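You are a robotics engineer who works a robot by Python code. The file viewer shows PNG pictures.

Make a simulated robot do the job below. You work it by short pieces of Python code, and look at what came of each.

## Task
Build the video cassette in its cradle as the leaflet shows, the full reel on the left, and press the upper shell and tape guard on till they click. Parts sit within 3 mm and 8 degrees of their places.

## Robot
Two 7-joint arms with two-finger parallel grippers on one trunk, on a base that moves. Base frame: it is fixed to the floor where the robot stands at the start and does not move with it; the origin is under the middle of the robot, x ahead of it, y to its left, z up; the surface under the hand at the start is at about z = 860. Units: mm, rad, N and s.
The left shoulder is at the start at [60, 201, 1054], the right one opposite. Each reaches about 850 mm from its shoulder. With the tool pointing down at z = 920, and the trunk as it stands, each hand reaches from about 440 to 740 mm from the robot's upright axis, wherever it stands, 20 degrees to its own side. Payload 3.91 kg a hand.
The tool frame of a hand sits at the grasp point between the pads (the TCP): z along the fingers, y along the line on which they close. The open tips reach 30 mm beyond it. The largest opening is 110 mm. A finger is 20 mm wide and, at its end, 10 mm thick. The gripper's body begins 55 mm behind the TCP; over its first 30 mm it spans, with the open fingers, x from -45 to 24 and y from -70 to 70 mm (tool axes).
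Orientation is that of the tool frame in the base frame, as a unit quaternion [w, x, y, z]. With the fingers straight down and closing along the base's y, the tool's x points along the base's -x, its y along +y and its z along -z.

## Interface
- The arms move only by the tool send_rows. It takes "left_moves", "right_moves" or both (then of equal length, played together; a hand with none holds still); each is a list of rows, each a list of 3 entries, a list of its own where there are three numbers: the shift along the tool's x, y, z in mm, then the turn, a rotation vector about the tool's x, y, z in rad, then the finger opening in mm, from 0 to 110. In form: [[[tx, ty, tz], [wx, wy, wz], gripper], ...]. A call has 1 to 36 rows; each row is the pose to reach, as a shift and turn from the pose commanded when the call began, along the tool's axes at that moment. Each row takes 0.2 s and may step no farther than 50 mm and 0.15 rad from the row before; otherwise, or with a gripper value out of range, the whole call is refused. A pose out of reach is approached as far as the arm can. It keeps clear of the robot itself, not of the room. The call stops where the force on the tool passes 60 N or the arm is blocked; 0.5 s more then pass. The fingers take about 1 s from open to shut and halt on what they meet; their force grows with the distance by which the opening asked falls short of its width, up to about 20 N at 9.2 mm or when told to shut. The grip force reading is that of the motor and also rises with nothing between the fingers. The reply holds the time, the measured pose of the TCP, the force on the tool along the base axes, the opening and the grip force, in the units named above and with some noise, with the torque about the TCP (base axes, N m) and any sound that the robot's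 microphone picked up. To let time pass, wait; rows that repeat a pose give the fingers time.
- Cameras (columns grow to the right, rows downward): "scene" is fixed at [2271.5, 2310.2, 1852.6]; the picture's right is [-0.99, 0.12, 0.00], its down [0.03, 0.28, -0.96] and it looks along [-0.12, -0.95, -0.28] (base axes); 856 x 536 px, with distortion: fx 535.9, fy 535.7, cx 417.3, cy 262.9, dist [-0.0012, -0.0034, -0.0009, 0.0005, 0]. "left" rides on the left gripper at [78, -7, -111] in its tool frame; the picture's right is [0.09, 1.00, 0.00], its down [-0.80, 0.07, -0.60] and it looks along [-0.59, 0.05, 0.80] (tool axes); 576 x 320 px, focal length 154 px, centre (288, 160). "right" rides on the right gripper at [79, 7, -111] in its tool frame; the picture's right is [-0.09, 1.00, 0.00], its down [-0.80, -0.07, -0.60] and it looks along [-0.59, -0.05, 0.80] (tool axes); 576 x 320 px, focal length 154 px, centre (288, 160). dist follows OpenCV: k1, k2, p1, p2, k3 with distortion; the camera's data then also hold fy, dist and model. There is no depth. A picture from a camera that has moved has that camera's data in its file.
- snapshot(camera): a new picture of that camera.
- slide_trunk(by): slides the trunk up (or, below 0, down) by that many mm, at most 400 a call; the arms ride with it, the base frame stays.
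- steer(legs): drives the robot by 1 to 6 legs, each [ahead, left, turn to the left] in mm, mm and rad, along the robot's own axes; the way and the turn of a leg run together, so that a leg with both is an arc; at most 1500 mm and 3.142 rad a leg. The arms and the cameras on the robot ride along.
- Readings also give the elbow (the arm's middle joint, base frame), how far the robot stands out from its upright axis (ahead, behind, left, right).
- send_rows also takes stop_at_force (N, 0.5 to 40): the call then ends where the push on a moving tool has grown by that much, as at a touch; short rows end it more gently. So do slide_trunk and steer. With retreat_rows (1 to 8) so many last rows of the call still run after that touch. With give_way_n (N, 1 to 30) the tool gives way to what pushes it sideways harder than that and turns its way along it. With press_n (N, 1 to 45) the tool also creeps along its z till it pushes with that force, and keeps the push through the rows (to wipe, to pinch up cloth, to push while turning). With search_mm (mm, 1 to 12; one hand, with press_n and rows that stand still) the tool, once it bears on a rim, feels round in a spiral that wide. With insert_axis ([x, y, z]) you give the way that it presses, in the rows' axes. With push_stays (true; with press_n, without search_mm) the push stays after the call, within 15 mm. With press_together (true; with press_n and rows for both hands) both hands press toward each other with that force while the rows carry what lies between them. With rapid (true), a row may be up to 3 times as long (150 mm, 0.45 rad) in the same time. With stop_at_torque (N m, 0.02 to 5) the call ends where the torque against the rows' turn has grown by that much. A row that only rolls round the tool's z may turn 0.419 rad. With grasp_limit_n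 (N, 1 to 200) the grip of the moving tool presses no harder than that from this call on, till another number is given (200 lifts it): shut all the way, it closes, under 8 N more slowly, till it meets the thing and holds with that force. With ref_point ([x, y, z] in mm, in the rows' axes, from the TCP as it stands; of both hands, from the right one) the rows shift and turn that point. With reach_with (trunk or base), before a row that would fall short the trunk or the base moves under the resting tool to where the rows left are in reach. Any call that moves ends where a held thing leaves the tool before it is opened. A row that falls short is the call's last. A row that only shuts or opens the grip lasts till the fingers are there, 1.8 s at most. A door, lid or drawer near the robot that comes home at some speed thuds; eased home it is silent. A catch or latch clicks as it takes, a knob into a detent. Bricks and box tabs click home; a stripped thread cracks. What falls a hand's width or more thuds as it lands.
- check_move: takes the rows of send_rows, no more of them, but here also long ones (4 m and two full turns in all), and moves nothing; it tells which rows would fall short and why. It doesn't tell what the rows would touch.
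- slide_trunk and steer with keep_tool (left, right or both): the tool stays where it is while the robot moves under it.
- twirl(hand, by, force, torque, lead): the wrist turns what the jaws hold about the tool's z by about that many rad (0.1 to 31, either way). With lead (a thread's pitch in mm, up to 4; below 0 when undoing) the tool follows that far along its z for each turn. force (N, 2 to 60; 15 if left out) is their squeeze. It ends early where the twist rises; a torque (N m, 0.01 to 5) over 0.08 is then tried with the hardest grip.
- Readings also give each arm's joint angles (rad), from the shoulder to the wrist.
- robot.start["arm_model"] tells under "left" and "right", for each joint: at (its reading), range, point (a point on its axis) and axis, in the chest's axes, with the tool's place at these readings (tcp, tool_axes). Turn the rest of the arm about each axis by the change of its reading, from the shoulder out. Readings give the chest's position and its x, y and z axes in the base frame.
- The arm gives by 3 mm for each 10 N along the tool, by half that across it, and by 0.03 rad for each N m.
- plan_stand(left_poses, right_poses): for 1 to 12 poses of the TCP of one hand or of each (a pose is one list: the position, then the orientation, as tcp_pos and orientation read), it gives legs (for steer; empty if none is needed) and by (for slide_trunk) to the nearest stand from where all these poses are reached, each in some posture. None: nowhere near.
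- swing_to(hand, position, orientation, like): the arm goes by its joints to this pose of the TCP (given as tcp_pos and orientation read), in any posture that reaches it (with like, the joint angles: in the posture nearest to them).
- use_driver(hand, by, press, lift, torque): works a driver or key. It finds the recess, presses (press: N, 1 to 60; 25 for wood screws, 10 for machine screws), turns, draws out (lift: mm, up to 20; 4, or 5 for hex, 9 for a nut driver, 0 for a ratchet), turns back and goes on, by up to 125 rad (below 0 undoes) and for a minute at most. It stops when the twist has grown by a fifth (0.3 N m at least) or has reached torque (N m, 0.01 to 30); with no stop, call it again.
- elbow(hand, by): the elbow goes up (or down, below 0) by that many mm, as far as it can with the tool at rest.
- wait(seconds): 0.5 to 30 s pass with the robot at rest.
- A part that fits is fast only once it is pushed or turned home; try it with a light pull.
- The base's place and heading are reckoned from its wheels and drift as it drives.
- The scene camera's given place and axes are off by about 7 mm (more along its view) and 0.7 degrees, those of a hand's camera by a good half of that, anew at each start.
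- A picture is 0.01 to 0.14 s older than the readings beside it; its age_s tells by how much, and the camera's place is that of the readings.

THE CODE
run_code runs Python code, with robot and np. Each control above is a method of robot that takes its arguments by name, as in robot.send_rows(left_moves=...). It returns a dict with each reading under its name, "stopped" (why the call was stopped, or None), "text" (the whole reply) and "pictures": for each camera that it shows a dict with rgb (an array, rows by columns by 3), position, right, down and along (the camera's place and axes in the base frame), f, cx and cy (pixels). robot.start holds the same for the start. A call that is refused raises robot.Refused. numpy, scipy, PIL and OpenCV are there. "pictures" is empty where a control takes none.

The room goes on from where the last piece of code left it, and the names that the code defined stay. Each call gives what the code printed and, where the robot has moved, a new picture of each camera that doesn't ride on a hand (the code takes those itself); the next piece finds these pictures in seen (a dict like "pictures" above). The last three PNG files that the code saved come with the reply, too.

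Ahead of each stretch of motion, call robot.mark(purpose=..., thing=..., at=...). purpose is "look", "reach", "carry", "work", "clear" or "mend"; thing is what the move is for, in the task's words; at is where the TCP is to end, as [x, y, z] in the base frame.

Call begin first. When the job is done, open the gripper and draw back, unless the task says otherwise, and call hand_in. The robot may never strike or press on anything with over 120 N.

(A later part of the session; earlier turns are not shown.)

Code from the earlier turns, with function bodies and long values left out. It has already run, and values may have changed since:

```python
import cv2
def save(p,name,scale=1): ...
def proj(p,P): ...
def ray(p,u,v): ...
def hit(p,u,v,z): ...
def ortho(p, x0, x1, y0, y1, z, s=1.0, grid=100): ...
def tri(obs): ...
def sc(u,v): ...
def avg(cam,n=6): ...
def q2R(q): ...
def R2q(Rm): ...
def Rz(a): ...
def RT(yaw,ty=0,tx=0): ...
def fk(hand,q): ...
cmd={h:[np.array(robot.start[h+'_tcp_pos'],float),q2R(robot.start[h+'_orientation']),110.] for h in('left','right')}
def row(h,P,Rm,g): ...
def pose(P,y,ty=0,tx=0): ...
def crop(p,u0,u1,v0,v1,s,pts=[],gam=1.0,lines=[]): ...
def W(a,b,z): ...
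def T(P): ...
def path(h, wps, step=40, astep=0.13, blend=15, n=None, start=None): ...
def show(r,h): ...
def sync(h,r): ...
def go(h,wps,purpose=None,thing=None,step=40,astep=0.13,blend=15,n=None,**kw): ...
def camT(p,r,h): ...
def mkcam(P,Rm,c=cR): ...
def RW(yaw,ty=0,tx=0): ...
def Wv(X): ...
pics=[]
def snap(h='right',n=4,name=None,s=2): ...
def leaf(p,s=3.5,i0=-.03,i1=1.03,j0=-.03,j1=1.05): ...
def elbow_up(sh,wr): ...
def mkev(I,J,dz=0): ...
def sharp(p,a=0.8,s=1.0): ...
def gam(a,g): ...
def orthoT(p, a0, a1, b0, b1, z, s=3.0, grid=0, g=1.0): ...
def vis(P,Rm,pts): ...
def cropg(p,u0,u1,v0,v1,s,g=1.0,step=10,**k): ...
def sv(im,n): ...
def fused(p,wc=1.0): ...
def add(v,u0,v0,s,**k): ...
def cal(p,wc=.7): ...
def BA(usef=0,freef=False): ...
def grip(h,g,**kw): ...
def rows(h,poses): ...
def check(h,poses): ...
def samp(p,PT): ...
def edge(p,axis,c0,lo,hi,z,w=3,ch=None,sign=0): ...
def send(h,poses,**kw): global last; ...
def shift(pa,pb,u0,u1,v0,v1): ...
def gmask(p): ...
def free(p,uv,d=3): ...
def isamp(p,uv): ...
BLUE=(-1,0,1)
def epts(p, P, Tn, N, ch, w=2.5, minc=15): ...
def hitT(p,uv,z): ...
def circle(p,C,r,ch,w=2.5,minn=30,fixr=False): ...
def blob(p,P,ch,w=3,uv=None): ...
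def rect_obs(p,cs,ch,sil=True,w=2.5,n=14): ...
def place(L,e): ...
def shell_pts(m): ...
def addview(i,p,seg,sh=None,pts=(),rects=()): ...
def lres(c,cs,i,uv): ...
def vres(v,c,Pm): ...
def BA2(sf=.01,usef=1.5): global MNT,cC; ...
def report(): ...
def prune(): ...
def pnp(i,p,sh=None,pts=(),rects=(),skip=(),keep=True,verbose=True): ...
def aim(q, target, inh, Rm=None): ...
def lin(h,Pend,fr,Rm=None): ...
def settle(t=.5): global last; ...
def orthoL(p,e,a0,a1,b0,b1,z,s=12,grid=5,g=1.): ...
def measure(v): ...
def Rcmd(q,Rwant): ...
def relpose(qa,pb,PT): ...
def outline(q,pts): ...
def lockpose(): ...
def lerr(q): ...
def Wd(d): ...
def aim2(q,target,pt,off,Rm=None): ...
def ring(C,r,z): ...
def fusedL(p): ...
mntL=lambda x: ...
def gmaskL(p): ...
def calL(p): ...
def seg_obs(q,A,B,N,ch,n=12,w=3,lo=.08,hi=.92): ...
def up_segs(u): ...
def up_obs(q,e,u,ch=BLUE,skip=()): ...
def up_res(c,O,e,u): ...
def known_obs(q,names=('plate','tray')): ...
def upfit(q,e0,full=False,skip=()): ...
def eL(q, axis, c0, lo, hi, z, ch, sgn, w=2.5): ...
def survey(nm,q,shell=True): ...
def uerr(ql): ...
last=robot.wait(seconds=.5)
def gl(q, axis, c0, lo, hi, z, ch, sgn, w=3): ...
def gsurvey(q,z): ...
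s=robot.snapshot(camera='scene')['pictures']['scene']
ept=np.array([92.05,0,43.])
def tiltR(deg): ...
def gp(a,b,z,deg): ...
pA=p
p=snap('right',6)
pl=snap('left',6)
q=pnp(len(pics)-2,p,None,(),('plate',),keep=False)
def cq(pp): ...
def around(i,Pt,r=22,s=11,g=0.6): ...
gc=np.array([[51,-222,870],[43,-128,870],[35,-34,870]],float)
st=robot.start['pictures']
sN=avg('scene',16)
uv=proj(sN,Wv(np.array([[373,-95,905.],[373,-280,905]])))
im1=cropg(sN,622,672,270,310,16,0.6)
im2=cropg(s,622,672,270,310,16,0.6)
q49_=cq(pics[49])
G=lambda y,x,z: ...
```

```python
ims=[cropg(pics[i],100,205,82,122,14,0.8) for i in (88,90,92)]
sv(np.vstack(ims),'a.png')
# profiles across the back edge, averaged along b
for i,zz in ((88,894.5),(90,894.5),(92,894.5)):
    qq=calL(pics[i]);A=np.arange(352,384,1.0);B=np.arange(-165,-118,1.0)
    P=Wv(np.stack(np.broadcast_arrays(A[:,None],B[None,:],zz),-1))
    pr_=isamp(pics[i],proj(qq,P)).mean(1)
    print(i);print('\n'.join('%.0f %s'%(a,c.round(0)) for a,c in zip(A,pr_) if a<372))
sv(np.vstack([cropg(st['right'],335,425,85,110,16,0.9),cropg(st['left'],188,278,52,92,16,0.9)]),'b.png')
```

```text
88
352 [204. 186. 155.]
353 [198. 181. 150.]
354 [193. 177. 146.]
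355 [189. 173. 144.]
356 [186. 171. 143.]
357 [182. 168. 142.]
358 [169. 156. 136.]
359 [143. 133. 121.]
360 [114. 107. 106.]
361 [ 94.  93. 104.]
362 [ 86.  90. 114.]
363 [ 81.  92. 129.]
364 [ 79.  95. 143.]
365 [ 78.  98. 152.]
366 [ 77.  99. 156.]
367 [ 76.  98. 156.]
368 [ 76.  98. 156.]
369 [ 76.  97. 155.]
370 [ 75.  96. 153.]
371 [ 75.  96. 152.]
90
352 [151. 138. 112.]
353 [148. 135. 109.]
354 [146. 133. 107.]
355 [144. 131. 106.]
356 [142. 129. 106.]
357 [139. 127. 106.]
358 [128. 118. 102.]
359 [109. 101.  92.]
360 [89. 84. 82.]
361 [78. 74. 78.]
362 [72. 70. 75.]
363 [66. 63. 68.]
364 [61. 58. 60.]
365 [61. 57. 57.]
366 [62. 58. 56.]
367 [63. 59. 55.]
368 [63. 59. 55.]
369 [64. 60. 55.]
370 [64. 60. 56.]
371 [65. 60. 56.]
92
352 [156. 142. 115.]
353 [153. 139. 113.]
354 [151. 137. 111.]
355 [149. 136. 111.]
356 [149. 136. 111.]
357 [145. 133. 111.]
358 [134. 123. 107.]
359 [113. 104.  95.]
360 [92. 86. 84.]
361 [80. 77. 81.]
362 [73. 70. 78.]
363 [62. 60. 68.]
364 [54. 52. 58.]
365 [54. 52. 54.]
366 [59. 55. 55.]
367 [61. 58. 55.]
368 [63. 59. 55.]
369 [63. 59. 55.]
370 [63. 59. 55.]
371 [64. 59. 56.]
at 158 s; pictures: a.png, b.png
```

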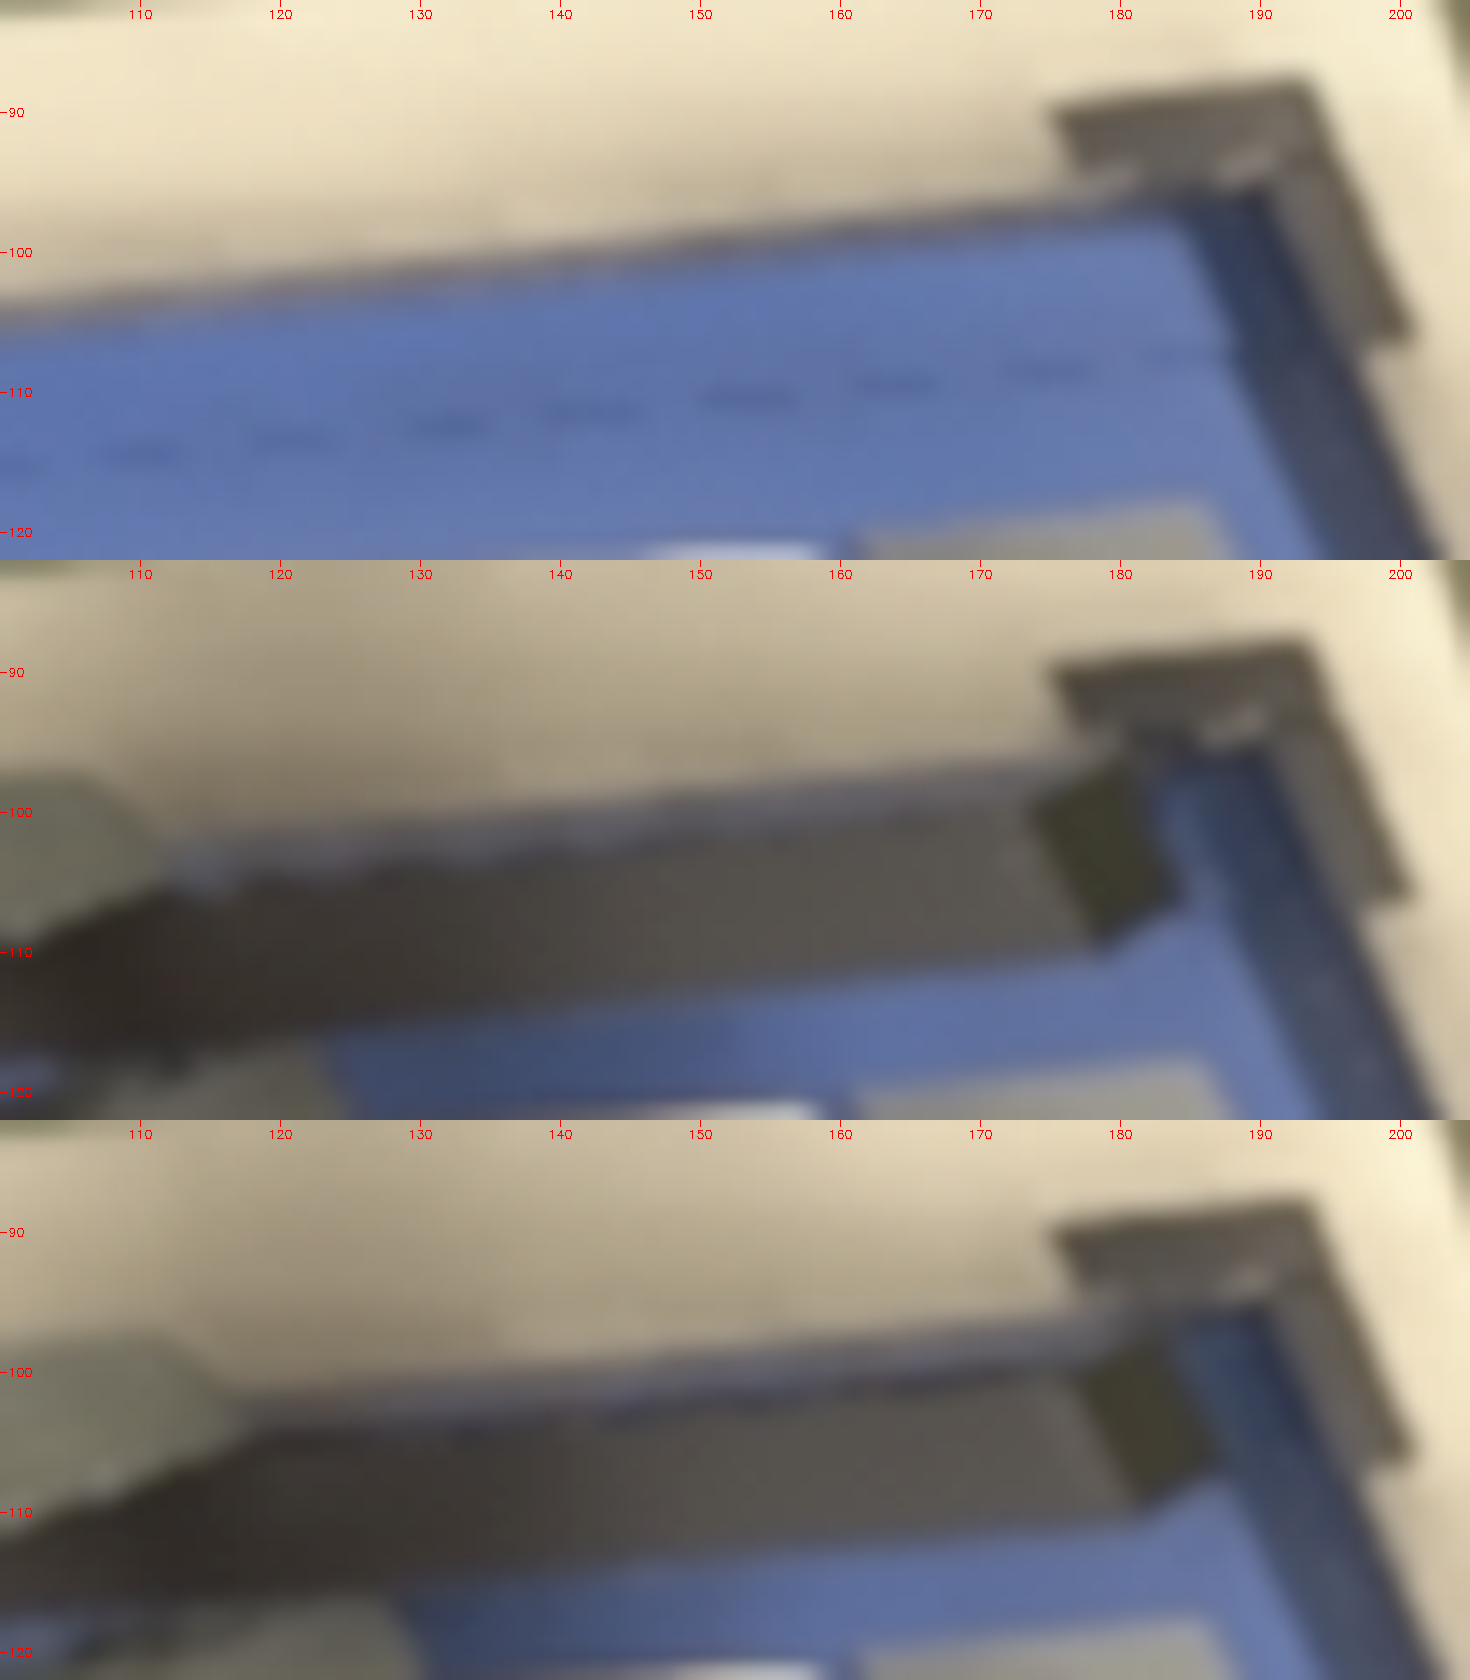

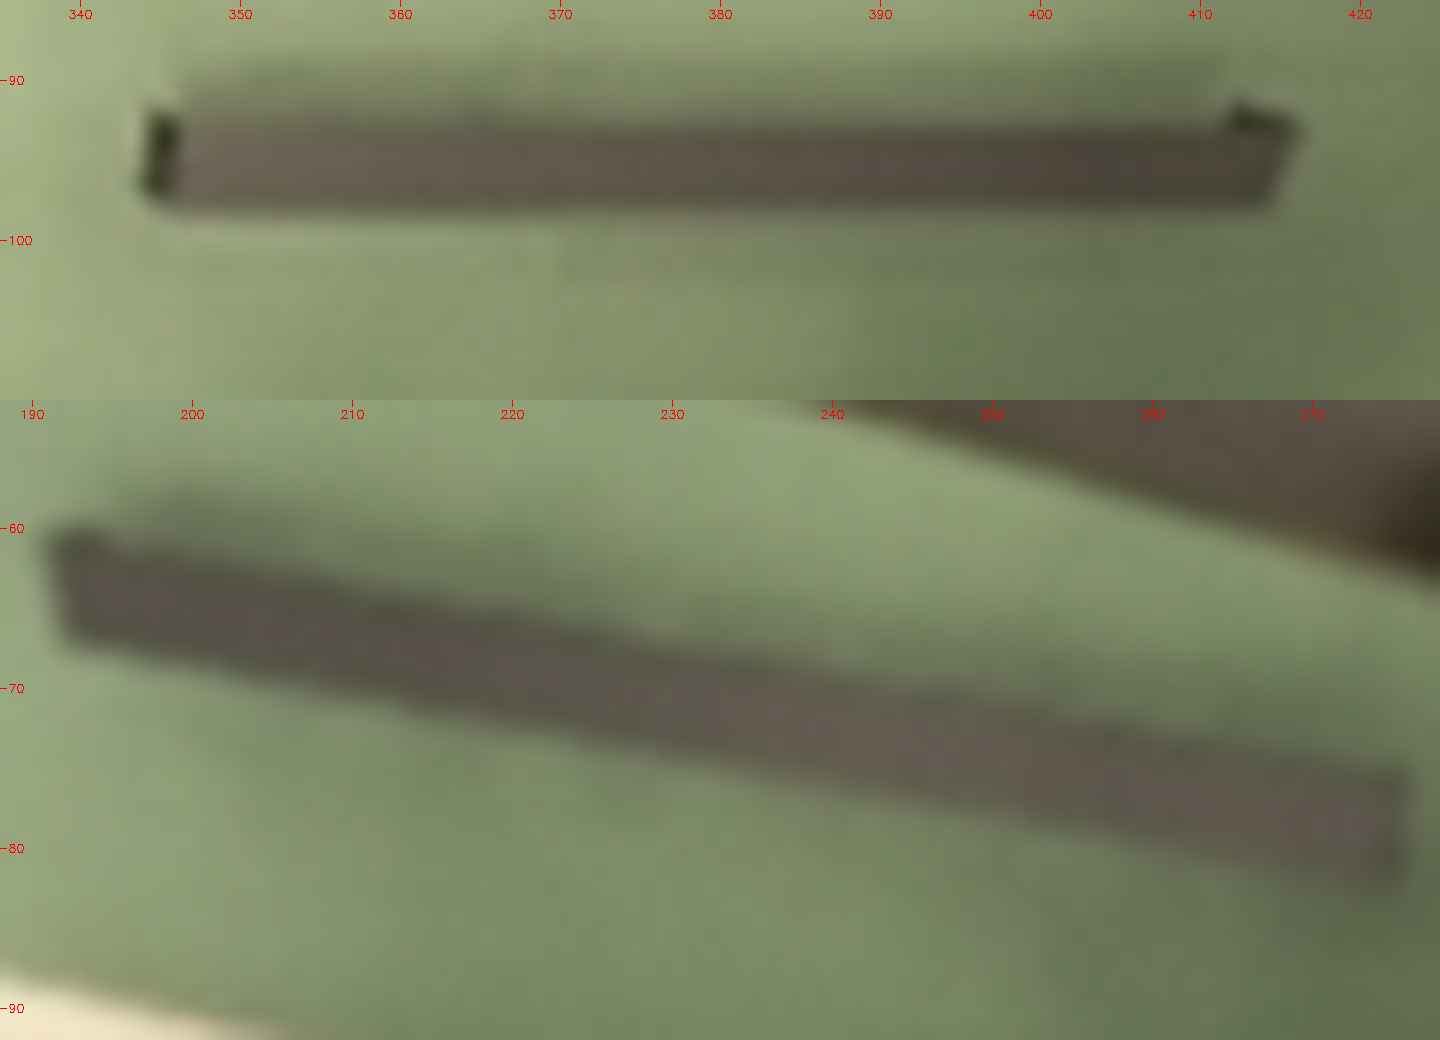

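```python
a_=st['right']['rgb'][86:102,350:385].astype(float).mean(1)
for v,c in zip(range(86,102),a_): print(v,c.round(0),'G-B %.1f  G/B %.2f'%(c[1]-c[2],c[1]/c[2]))
# left start picture, along the guard
im=st['left']['rgb'].astype(np.float32);U_=np.arange(205,262)
for d in np.arange(-8,8.1,1):
    vv=(64.3+(U_-195)*(78.3-64.3)/(272-195)+d).astype(np.float32)
    c=cv2.remap(im,U_[None].astype(np.float32),vv[None]-.5,cv2.INTER_LINEAR)[0].mean(0);print(d,c.round(0),'G/B %.2f'%(c[1]/c[2]))
def sat(im,k=3):
    f=im.astype(float);m=f.mean(2,keepdims=True);return np.clip(128+(f/m-1)*128*k,0,255).astype(np.uint8)
sv(np.vstack([cv2.resize(sat(st['right']['rgb'][85:110,335:425]),None,fx=16,fy=16,interpolation=cv2.INTER_CUBIC)]+[cv2.resize(sat(pics[i]['rgb'][88:120,110:200],2),None,fx=16,fy=16,interpolation=cv2.INTER_CUBIC) for i in (88,92)]),'a.png')
settle()
print(last['text'])
```

```text
86 [140. 152. 109.] G-B 42.5  G/B 1.39
87 [137. 148. 107.] G-B 40.9  G/B 1.38
88 [128. 138.  99.] G-B 38.9  G/B 1.39
89 [118. 127.  91.] G-B 36.6  G/B 1.40
90 [113. 121.  88.] G-B 33.7  G/B 1.38
91 [107. 113.  83.] G-B 30.1  G/B 1.36
92 [ 98. 100.  76.] G-B 24.4  G/B 1.32
93 [88. 85. 67.] G-B 18.1  G/B 1.27
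94 [88. 81. 67.] G-B 13.6  G/B 1.20
95 [89. 80. 68.] G-B 12.3  G/B 1.18
96 [87. 80. 66.] G-B 13.7  G/B 1.21
97 [87. 83. 65.] G-B 18.4  G/B 1.28
98 [105. 108.  82.] G-B 25.8  G/B 1.31
99 [124. 132.  99.] G-B 32.7  G/B 1.33
100 [127. 138. 101.] G-B 36.5  G/B 1.36
101 [125. 136.  98.] G-B 38.0  G/B 1.39
-8.0 [111. 124.  90.] G/B 1.38
-7.0 [106. 117.  85.] G/B 1.38
-6.0 [101. 112.  81.] G/B 1.37
-5.0 [ 99. 107.  79.] G/B 1.35
-4.0 [93. 99. 75.] G/B 1.32
-3.0 [84. 86. 67.] G/B 1.28
-2.0 [81. 78. 64.] G/B 1.21
-1.0 [83. 77. 66.] G/B 1.17
0.0 [84. 77. 67.] G/B 1.15
1.0 [84. 77. 67.] G/B 1.16
2.0 [83. 79. 66.] G/B 1.19
3.0 [87. 86. 69.] G/B 1.25
4.0 [ 97. 102.  78.] G/B 1.30
5.0 [106. 115.  86.] G/B 1.33
6.0 [109. 120.  88.] G/B 1.36
7.0 [109. 121.  88.] G/B 1.38
8.0 [110. 122.  88.] G/B 1.38
meanF [-0.29, -0.43, 2.53]
t: 158.3
left_tcp_pos: [731.1, -72.2, 1010.7]
left_orientation: [-0.002, 0.174, 0.985, -0.001]
left_contact_force: [0.1, -0.4, -0.1]
left_mean force: [-0.27, -0.26, -0.02]
left_wrist_torque: [-0.02, 0.02, 0.0]
left_gripper_width: 110.1
left_gripper_force: 0.0
left_joint angles: [-0.157, 0.876, -0.3, 1.077, -0.129, 1.201, -0.162]
left_elbow: [442.9, -15.8, 1329.0]
right_tcp_pos: [657.1, -304.2, 937.1]
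right_orientation: [0.01, -0.641, 0.767, 0.01]
right_contact_force: [-0.5, -0.4, 1.3]
right_mean force: [-0.29, -0.43, 2.53]
right_wrist_torque: [-0.19, 0.0, -0.03]
right_gripper_width: 13.9
right_gripper_force: 16.0
right_joint angles: [-0.19, 1.124, 0.319, 1.124, -0.66, 1.134, -0.867]
right_elbow: [408.1, -454.2, 1270.7]
trunk travel left (down, up): [-559.0, 31.0]
robot x, y, heading: [89.7, -197.2, -0.174]
stands out: [657.0, 287.0, 306.0, 287.0]
chest position: [92.0, -197.5, 1112.8]
chest axes: [[0.9845, -0.1756, -0.0028], [0.1756, 0.9845, -0.0004], [0.0028, -0.0001, 1.0]]
at 158 s; pictures: scene, a.png
```

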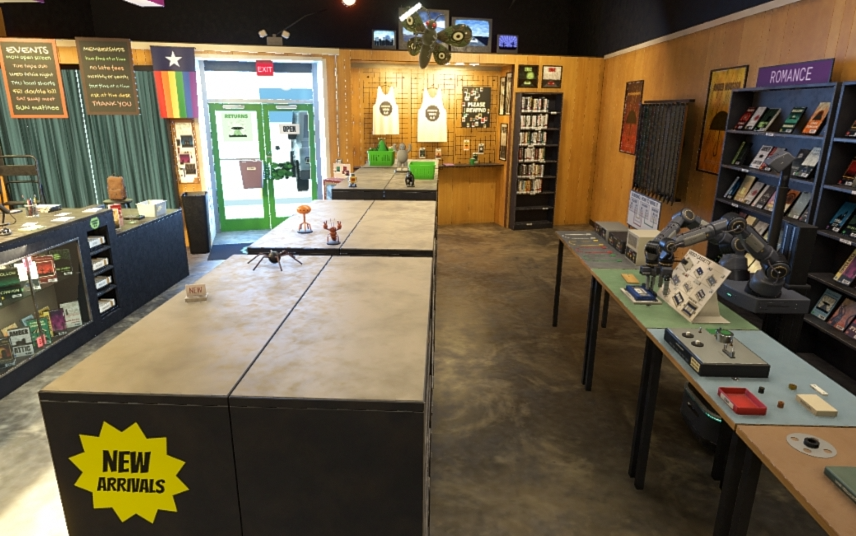

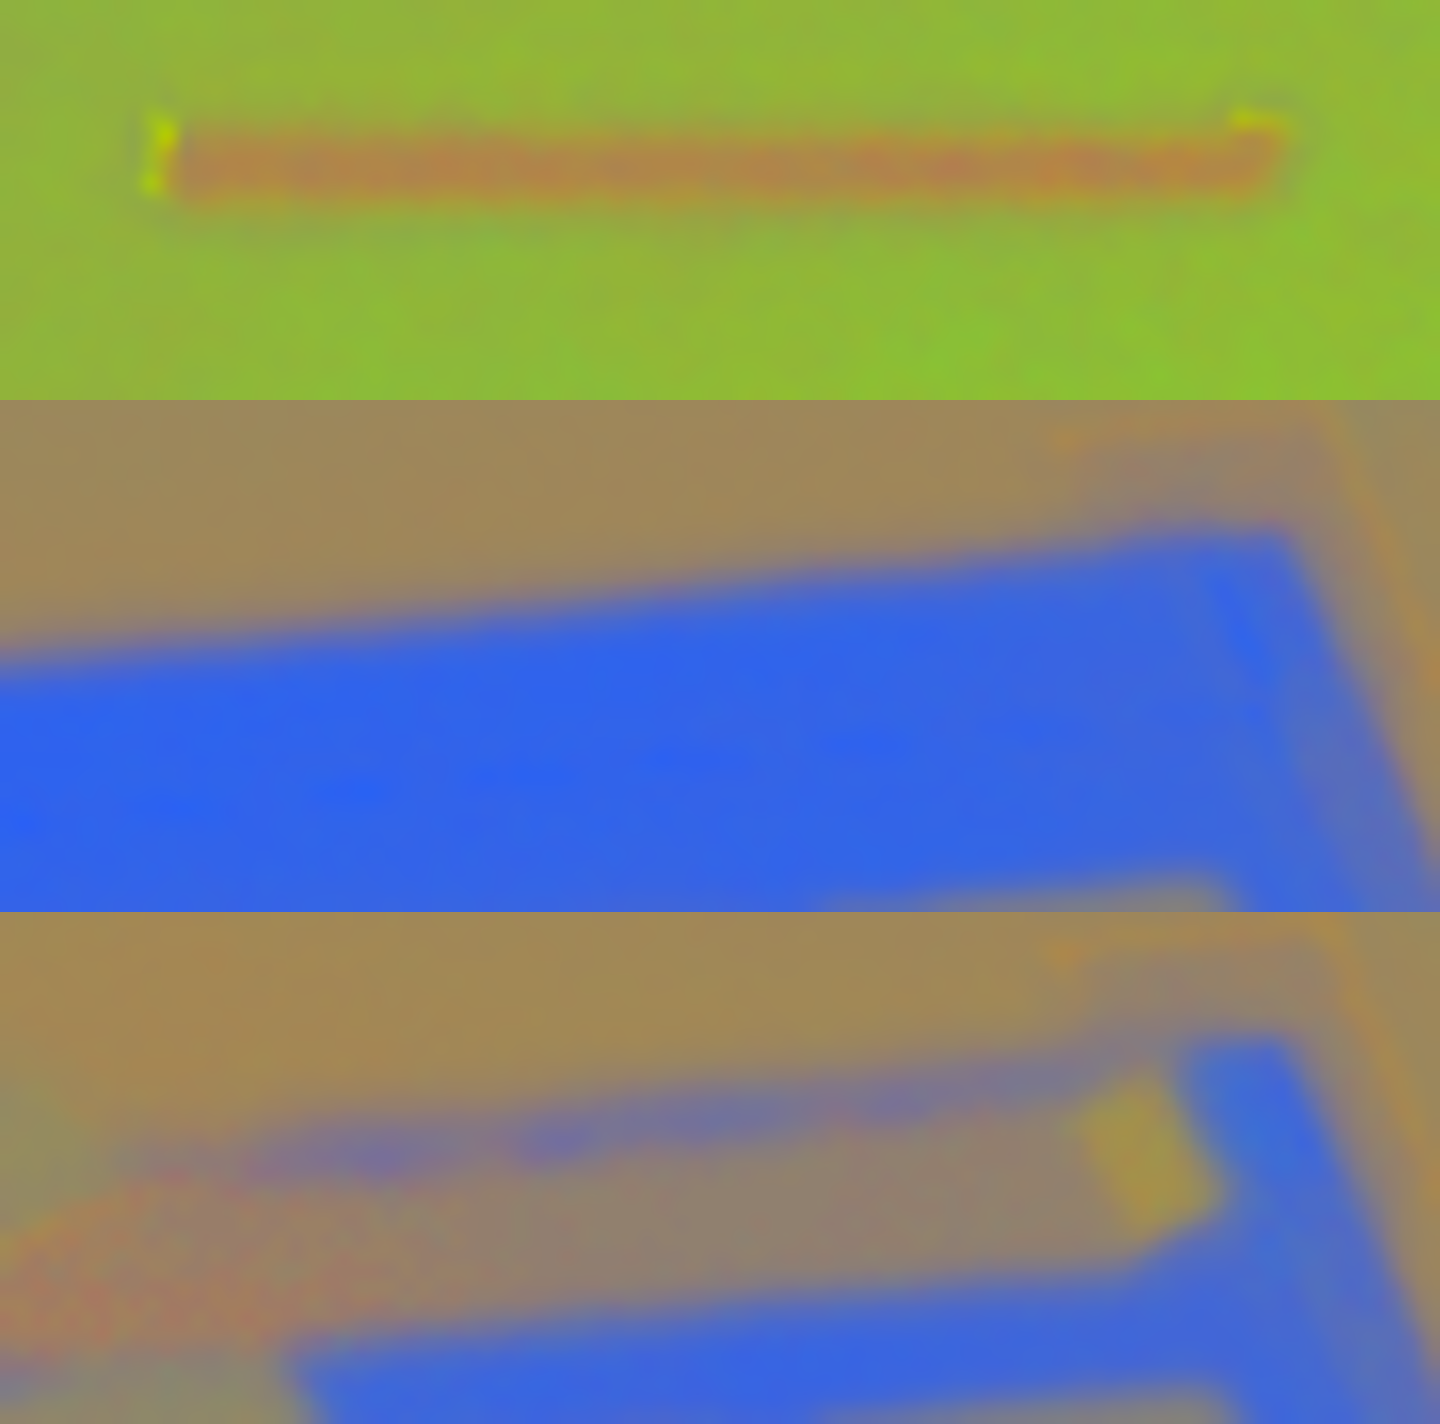

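```python
E0=np.array([300,0,860.]);Eu=np.array([160-300,0,1112-860.]);Eu/=np.linalg.norm(Eu);En=np.cross([0,1,0],Eu)
def hitE(qq,uv):
    d=qq['along']+(uv[0]-qq['cx'])/qq['f']*qq['right']+(uv[1]-qq['cy'])/qq['f']*qq['down'];c=T(qq['position']);d=T(qq['position']+d)-c
    X=c+d*((E0-c)@En)/(d@En);return X
A_=hitE(q,(398,133));B_=hitE(q,(370,167));print(A_,B_,(A_-E0)@Eu)
sc_=[]
for i,pp in enumerate(pics):
    qq=cq(pp);M=(A_+B_)/2;uv=proj(qq,Wv(np.array([A_,B_,M,M+Eu])))
    if np.isfinite(uv).all() and (uv[:,0]>0).all() and (uv[:,0]<576).all() and (uv[:,1]>0).all() and (uv[:,1]<320).all():
        t_=uv[1]-uv[0];n_=np.array([-t_[1],t_[0]])/np.linalg.norm(t_)
        sc_.append((round(abs(n_@(uv[3]-uv[2])),2),i,uv[2].round(0).tolist()))
sc_.sort(reverse=True);print(sc_[:30])
def orE(qq,b0,b1,s0,s1,k):
    S=s1-(np.arange(int((s1-s0)*k))+.5)/k;B=b0+(np.arange(int((b1-b0)*k))+.5)/k
    P=E0+S[:,None,None]*Eu+B[None,:,None]*np.array([0,1,0])
    uv=np.nan_to_num(proj(qq,Wv(P)),nan=-100).astype(np.float32)-.5
    return cv2.remap(qq['rgb'],uv[...,0],uv[...,1],cv2.INTER_CUBIC)
s7=(A_-E0)@Eu
sel=[x[1] for x in sc_ if x[2][1]<160][:12:2]
ims=[orE(cq(pics[i]),A_[1]-15,B_[1]+15,s7-30,s7+15,9) for i in sel];print(sel)
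sv(np.vstack([np.hstack(ims[k:k+2]) for k in (0,2,4)]),'a.png')
```

```text
[ 265.77604592 -187.78568623  921.60311735] [ 273.03534756 -136.62516719  908.53637439] 70.47143463911968
[(np.float64(1.92), 10, [92.0, 142.0]), (np.float64(1.89), 11, [93.0, 142.0]), (np.float64(1.83), 79, [107.0, 121.0]), (np.float64(1.81), 74, [108.0, 119.0]), (np.float64(1.81), 72, [108.0, 119.0]), (np.float64(1.8), 78, [108.0, 119.0]), (np.float64(1.79), 70, [109.0, 119.0]), (np.float64(1.75), 76, [112.0, 118.0]), (np.float64(1.72), 9, [105.0, 137.0]), (np.float64(1.71), 69, [114.0, 117.0]), (np.float64(1.54), 58, [483.0, 112.0]), (np.float64(1.52), 57, [480.0, 114.0]), (np.float64(1.51), 67, [126.0, 113.0]), (np.float64(1.47), 38, [151.0, 131.0]), (np.float64(1.47), 37, [151.0, 132.0]), (np.float64(1.41), 80, [519.0, 56.0]), (np.float64(1.41), 77, [519.0, 56.0]), (np.float64(1.41), 75, [520.0, 56.0]), (np.float64(1.41), 71, [519.0, 55.0]), (np.float64(1.41), 68, [519.0, 55.0]), (np.float64(1.4), 73, [519.0, 55.0]), (np.float64(1.38), 35, [157.0, 127.0]), (np.float64(1.36), 34, [158.0, 126.0]), (np.float64(1.35), 36, [159.0, 130.0]), (np.float64(1.28), 33, [162.0, 123.0]), (np.float64(1.25), 56, [453.0, 103.0]), (np.float64(1.08), 52, [426.0, 195.0]), (np.float64(1.07), 12, [156.0, 91.0]), (np.float64(1.06), 51, [425.0, 195.0]), (np.float64(0.98), 91, [382.0, 152.0])]
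[10, 79, 72, 70, 9, 58]
at 158 s; pictures: a.png
```

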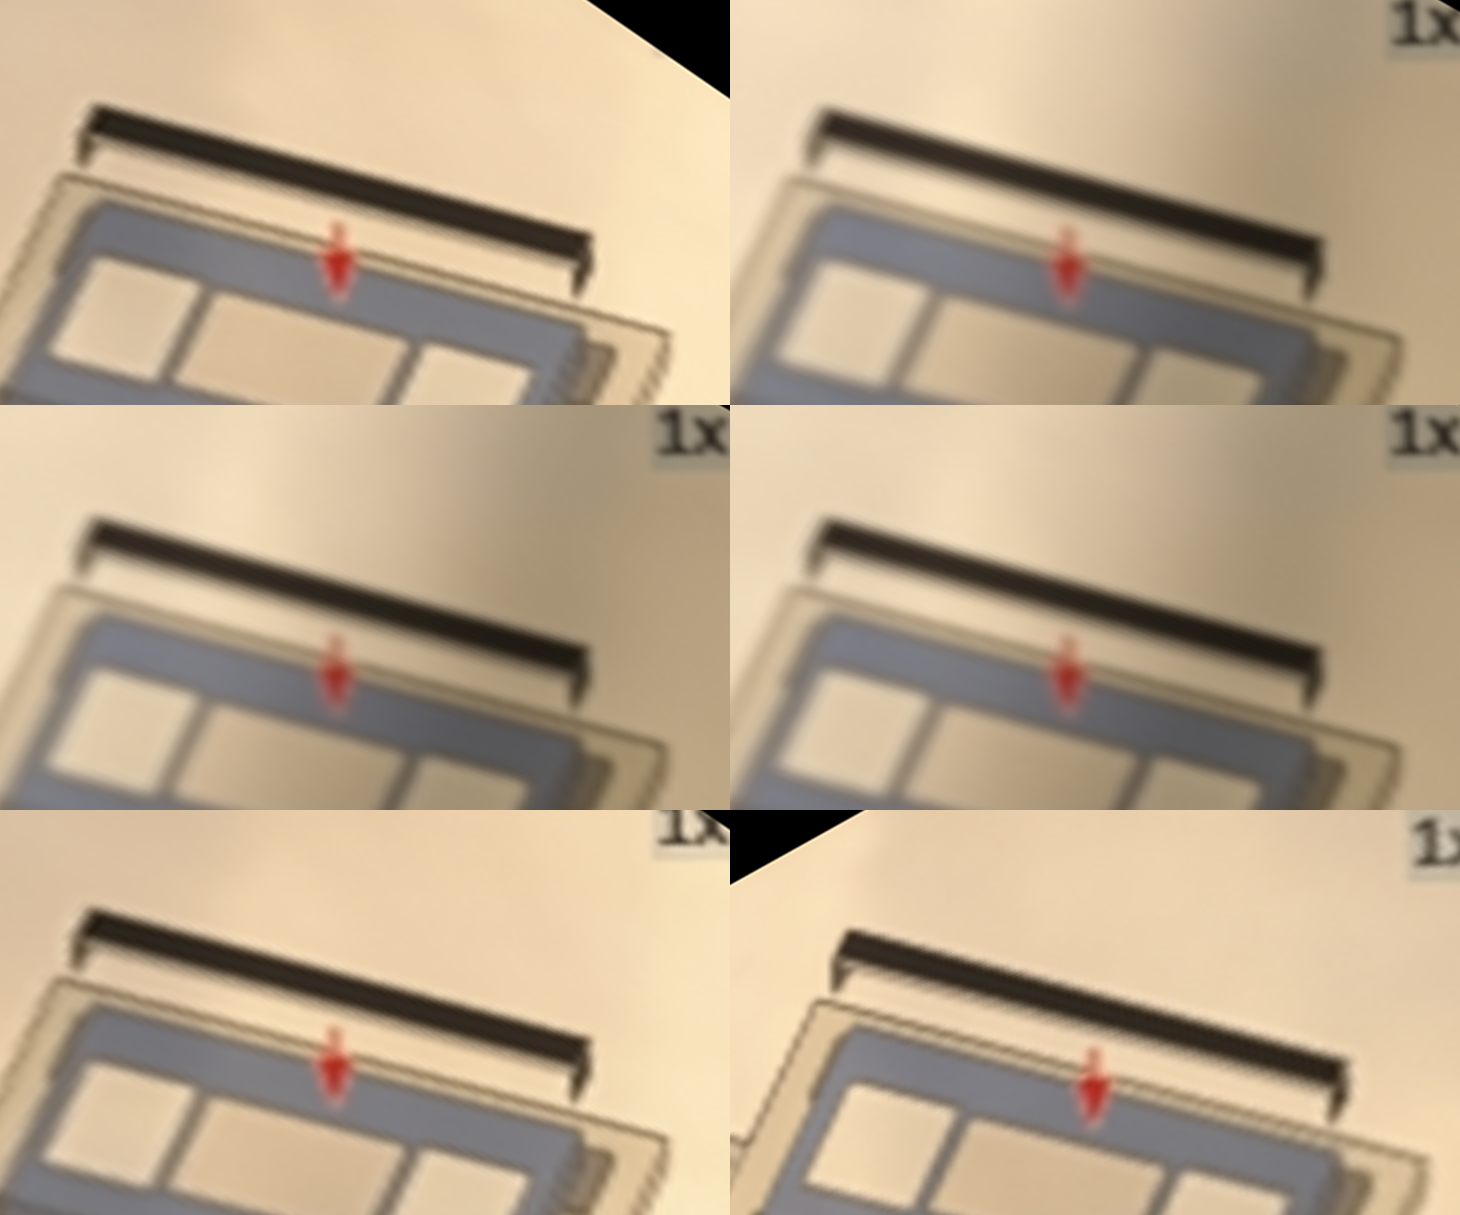

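```python
ims=[orE(cq(pics[i]),A_[1]-12,B_[1]+7,s7-22,s7+7,22) for i in (58,57,10)]
sv(np.vstack(ims),'a.png')
sv(np.hstack([cropg(pics[58],470,530,55,115,14,1.0),cropg(pics[80],480,540,5,65,14,1.0)]),'b.png')
```

```text
at 158 s; pictures: a.png, b.png
```

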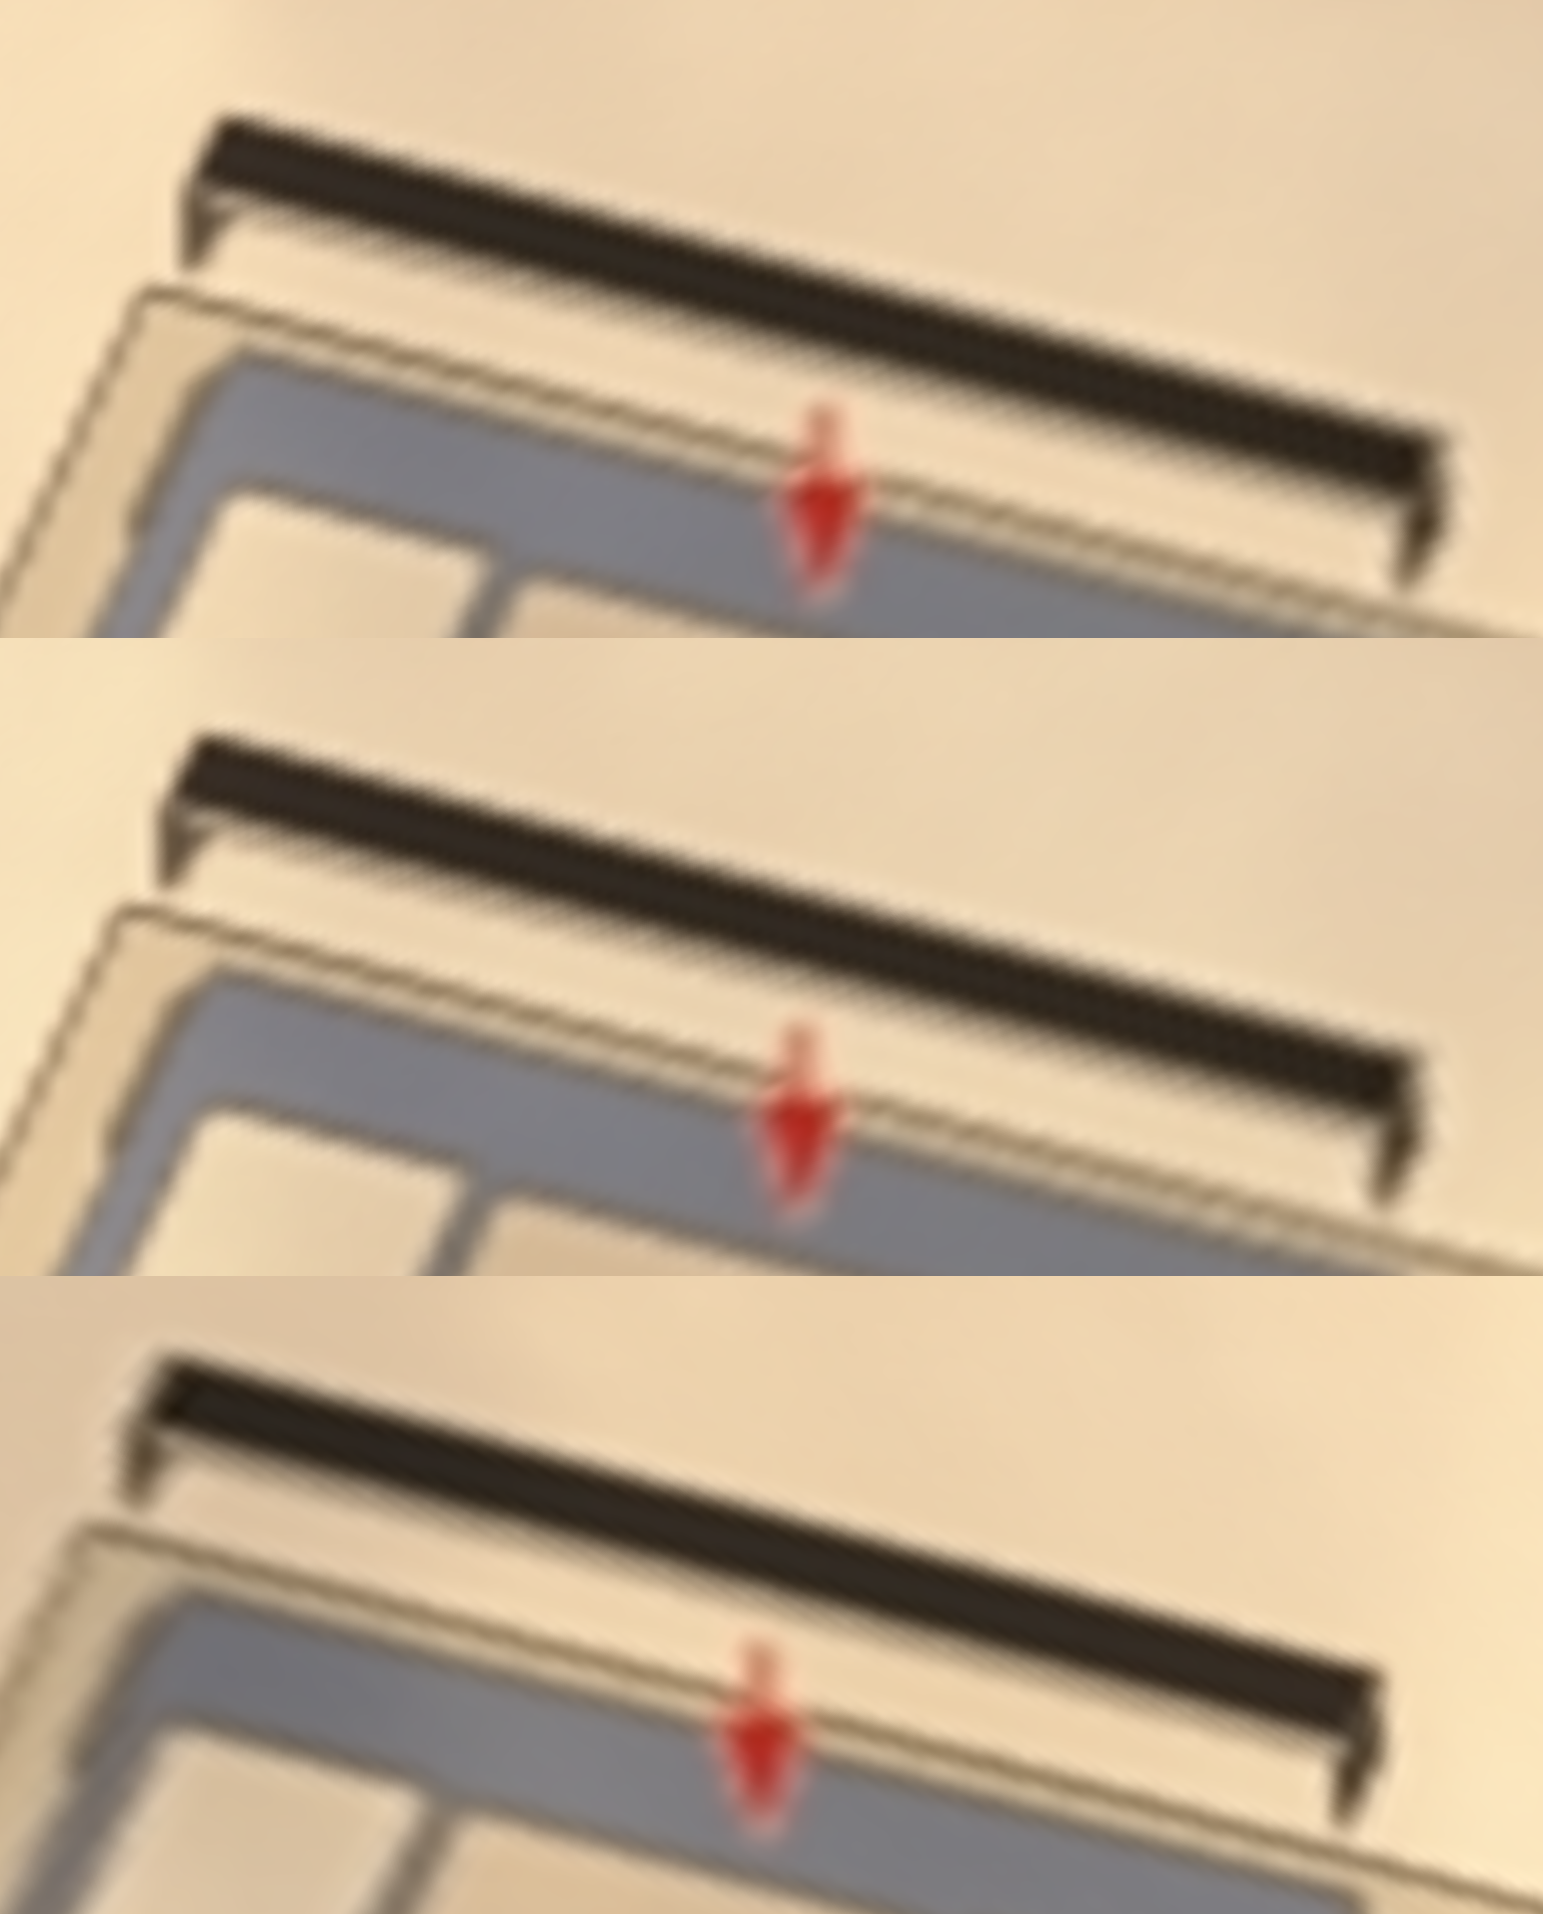

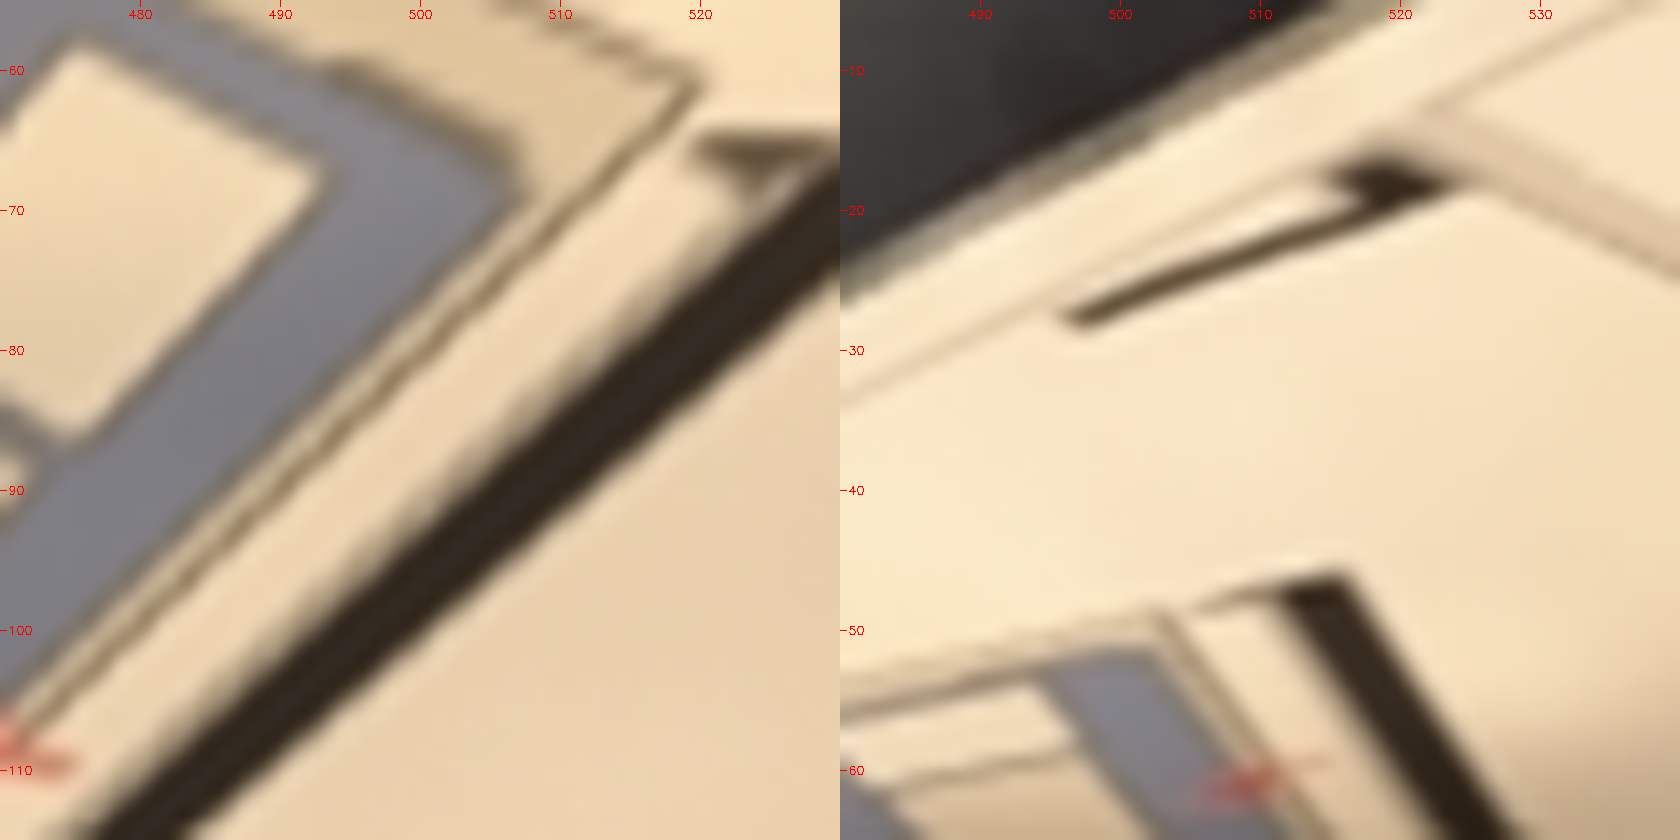

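```python
P0,Rm,g=cmd['right']
ps=[(P0+Wd(np.array(d,float)),Rm,g) for d in ((-0.2,0,2.2),(-1.4,0,3.2),(-2.2,0,2.8),(-2.2,0,1.2),(-2.2,0,-0.2))]
robot.mark(purpose='mend',thing='tape guard',at=[float(x) for x in ps[-1][0]])
r=send('right',ps,stop_at_force=5)
def look2():
    global p,pl,q
    p=snap('right',6);pl=snap('left',6)
    q=pnp(len(pics)-2,p,None,(),('plate',),keep=False)
    e_=T(q['P']+q['Rf']@ept);print('near ear',e_.round(2),'far',T(q['P']+q['Rf']@(ept*[-1,1,1])).round(2))
    print('R end',[eL(q,'b',-91.6,lo,lo+15,897.3,BLUE,-1,3) for lo in (-32,-15,0,15,33)])
    print('R front',[eL(q,'a',51.8,lo,lo+25,897.3,BLUE,1,3) for lo in (-88,-70,-40,-10,20,50)])
    gsurvey(q,27)
    for pp in (pA,pics[91],p):
        g_=pp['rgb'][1:9,264:281,1].astype(float);w_=np.clip(np.median(g_,0)-g_-6,0,None);print('seam v %.2f'%((w_*(np.arange(1,9)[:,None]+.5)).sum()/w_.sum()),end=' ')
    sv(cropg(p,240,310,0,50,16,0.6),'a.png')
    sv(cropg(pl,120,210,80,125,16,0.6),'b.png')
look2()
```

```text
right t 159.7 stop None | T [ 365.7 -188.8  937.7] yawT 89.6 [-0.1  1.6] F [-0.3, 0.7, 2.0] Tq [-0.16, 0.02, -0.01] w 13.9 gf 16.0
    right joints allow a turn about the tool's z of [4.538, -2.269]
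pic 93
pic 94
pnp 93 [('plate', 0), ('plate', 2)] rms 0.62 d [-0.18  0.03  0.3  -0.   -0.01 -0.09] 
  P [ 365.57 -189.29  937.61] P-cmd [ 1.35 -0.71  0.17] [-0.43  0.26 -0.12]
near ear [ 364.53 -280.16  892.17] far [366.36 -96.13 897.09]
R end [-91.87, -91.92, -91.96, -92.24, -92.26]
R front [52.37, 52.32, 52.2, 52.25, 52.19, nan]
sides [[-8.17, 7.35], [-8.29, 7.81]] end nan
seam v 4.67 seam v 4.15 seam v 4.02
at 160 s; pictures: scene, a.png, b.png
```

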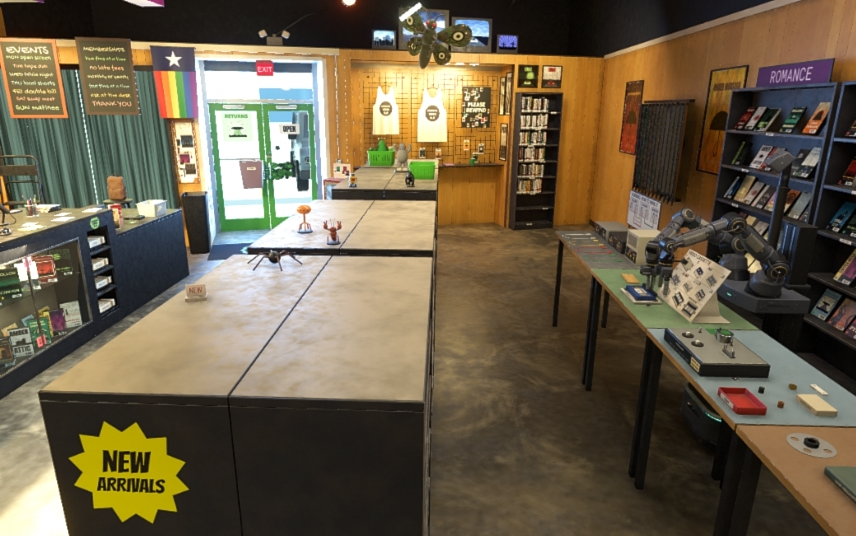

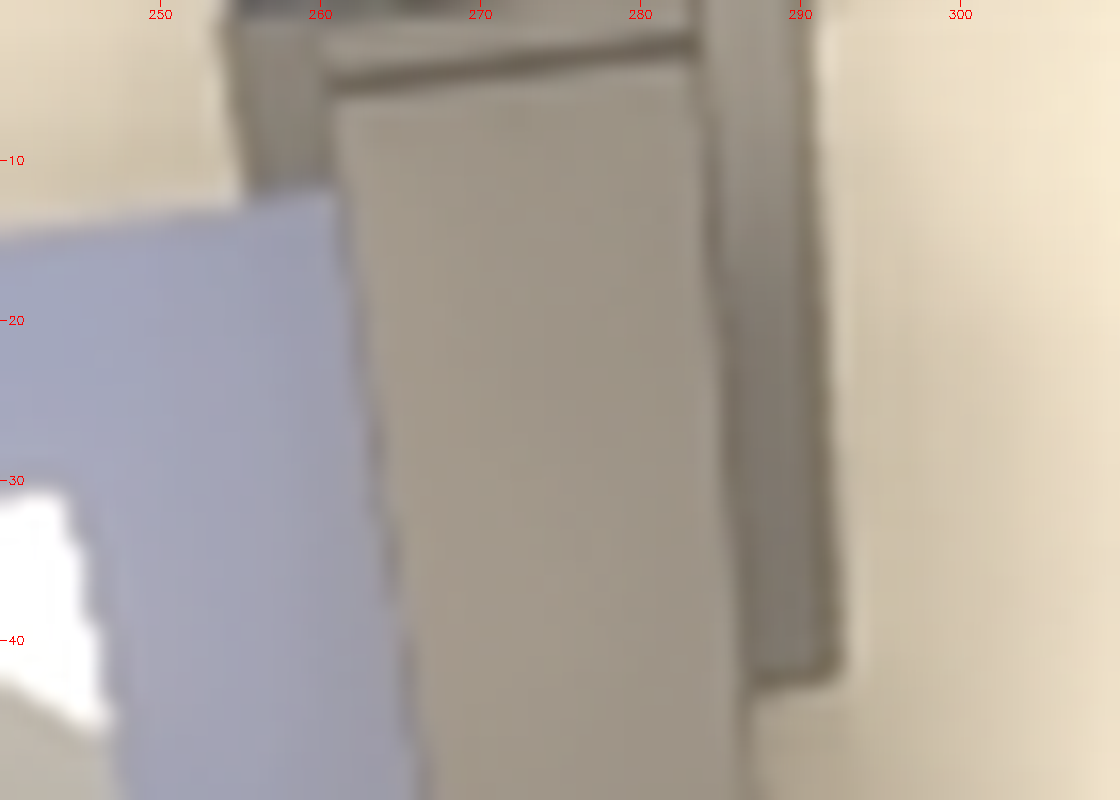

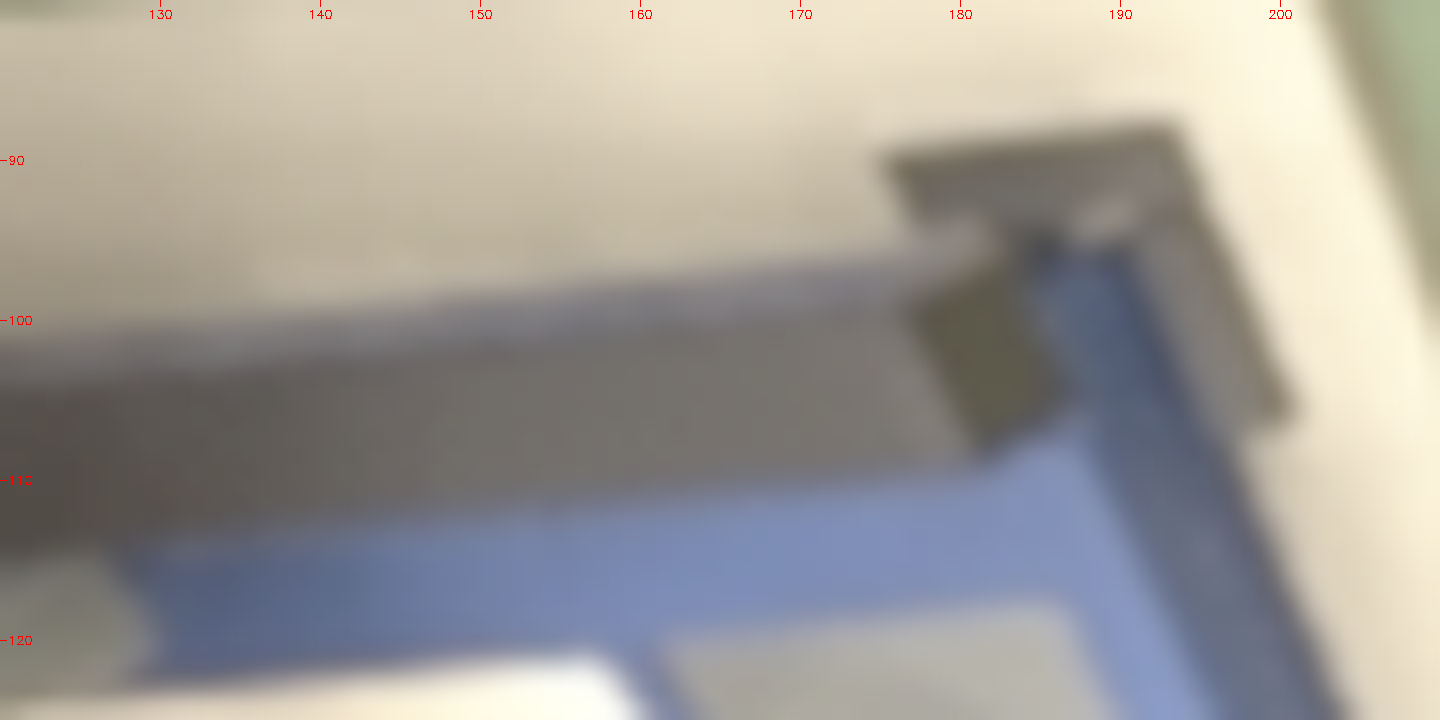

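```python
P0,Rm,g=cmd['right']
r=go('right',[(P0+[0,0,12],RW(89.55),None),(W(392,-186,960),RW(35),None)],'mend','tape guard',step=12,astep=0.13,blend=4)
p=snap('right',6,'r.png');pl=snap('left',8,'l.png')
sv(cropg(pl,70,210,80,170,11,0.7),'a.png')
```

```text
right t 162.1 stop None | T [ 392.7 -185.3  959.6] yawT 35.1 [ 0.1 -0.1] F [0.3, 0.0, 0.6] Tq [-0.05, 0.0, 0.01] w 13.9 gf 16.0
    right joints allow a turn about the tool's z of [3.491, -3.142]
pic 95
pic 96
at 162 s; pictures: scene, r.png, l.png, a.png
```

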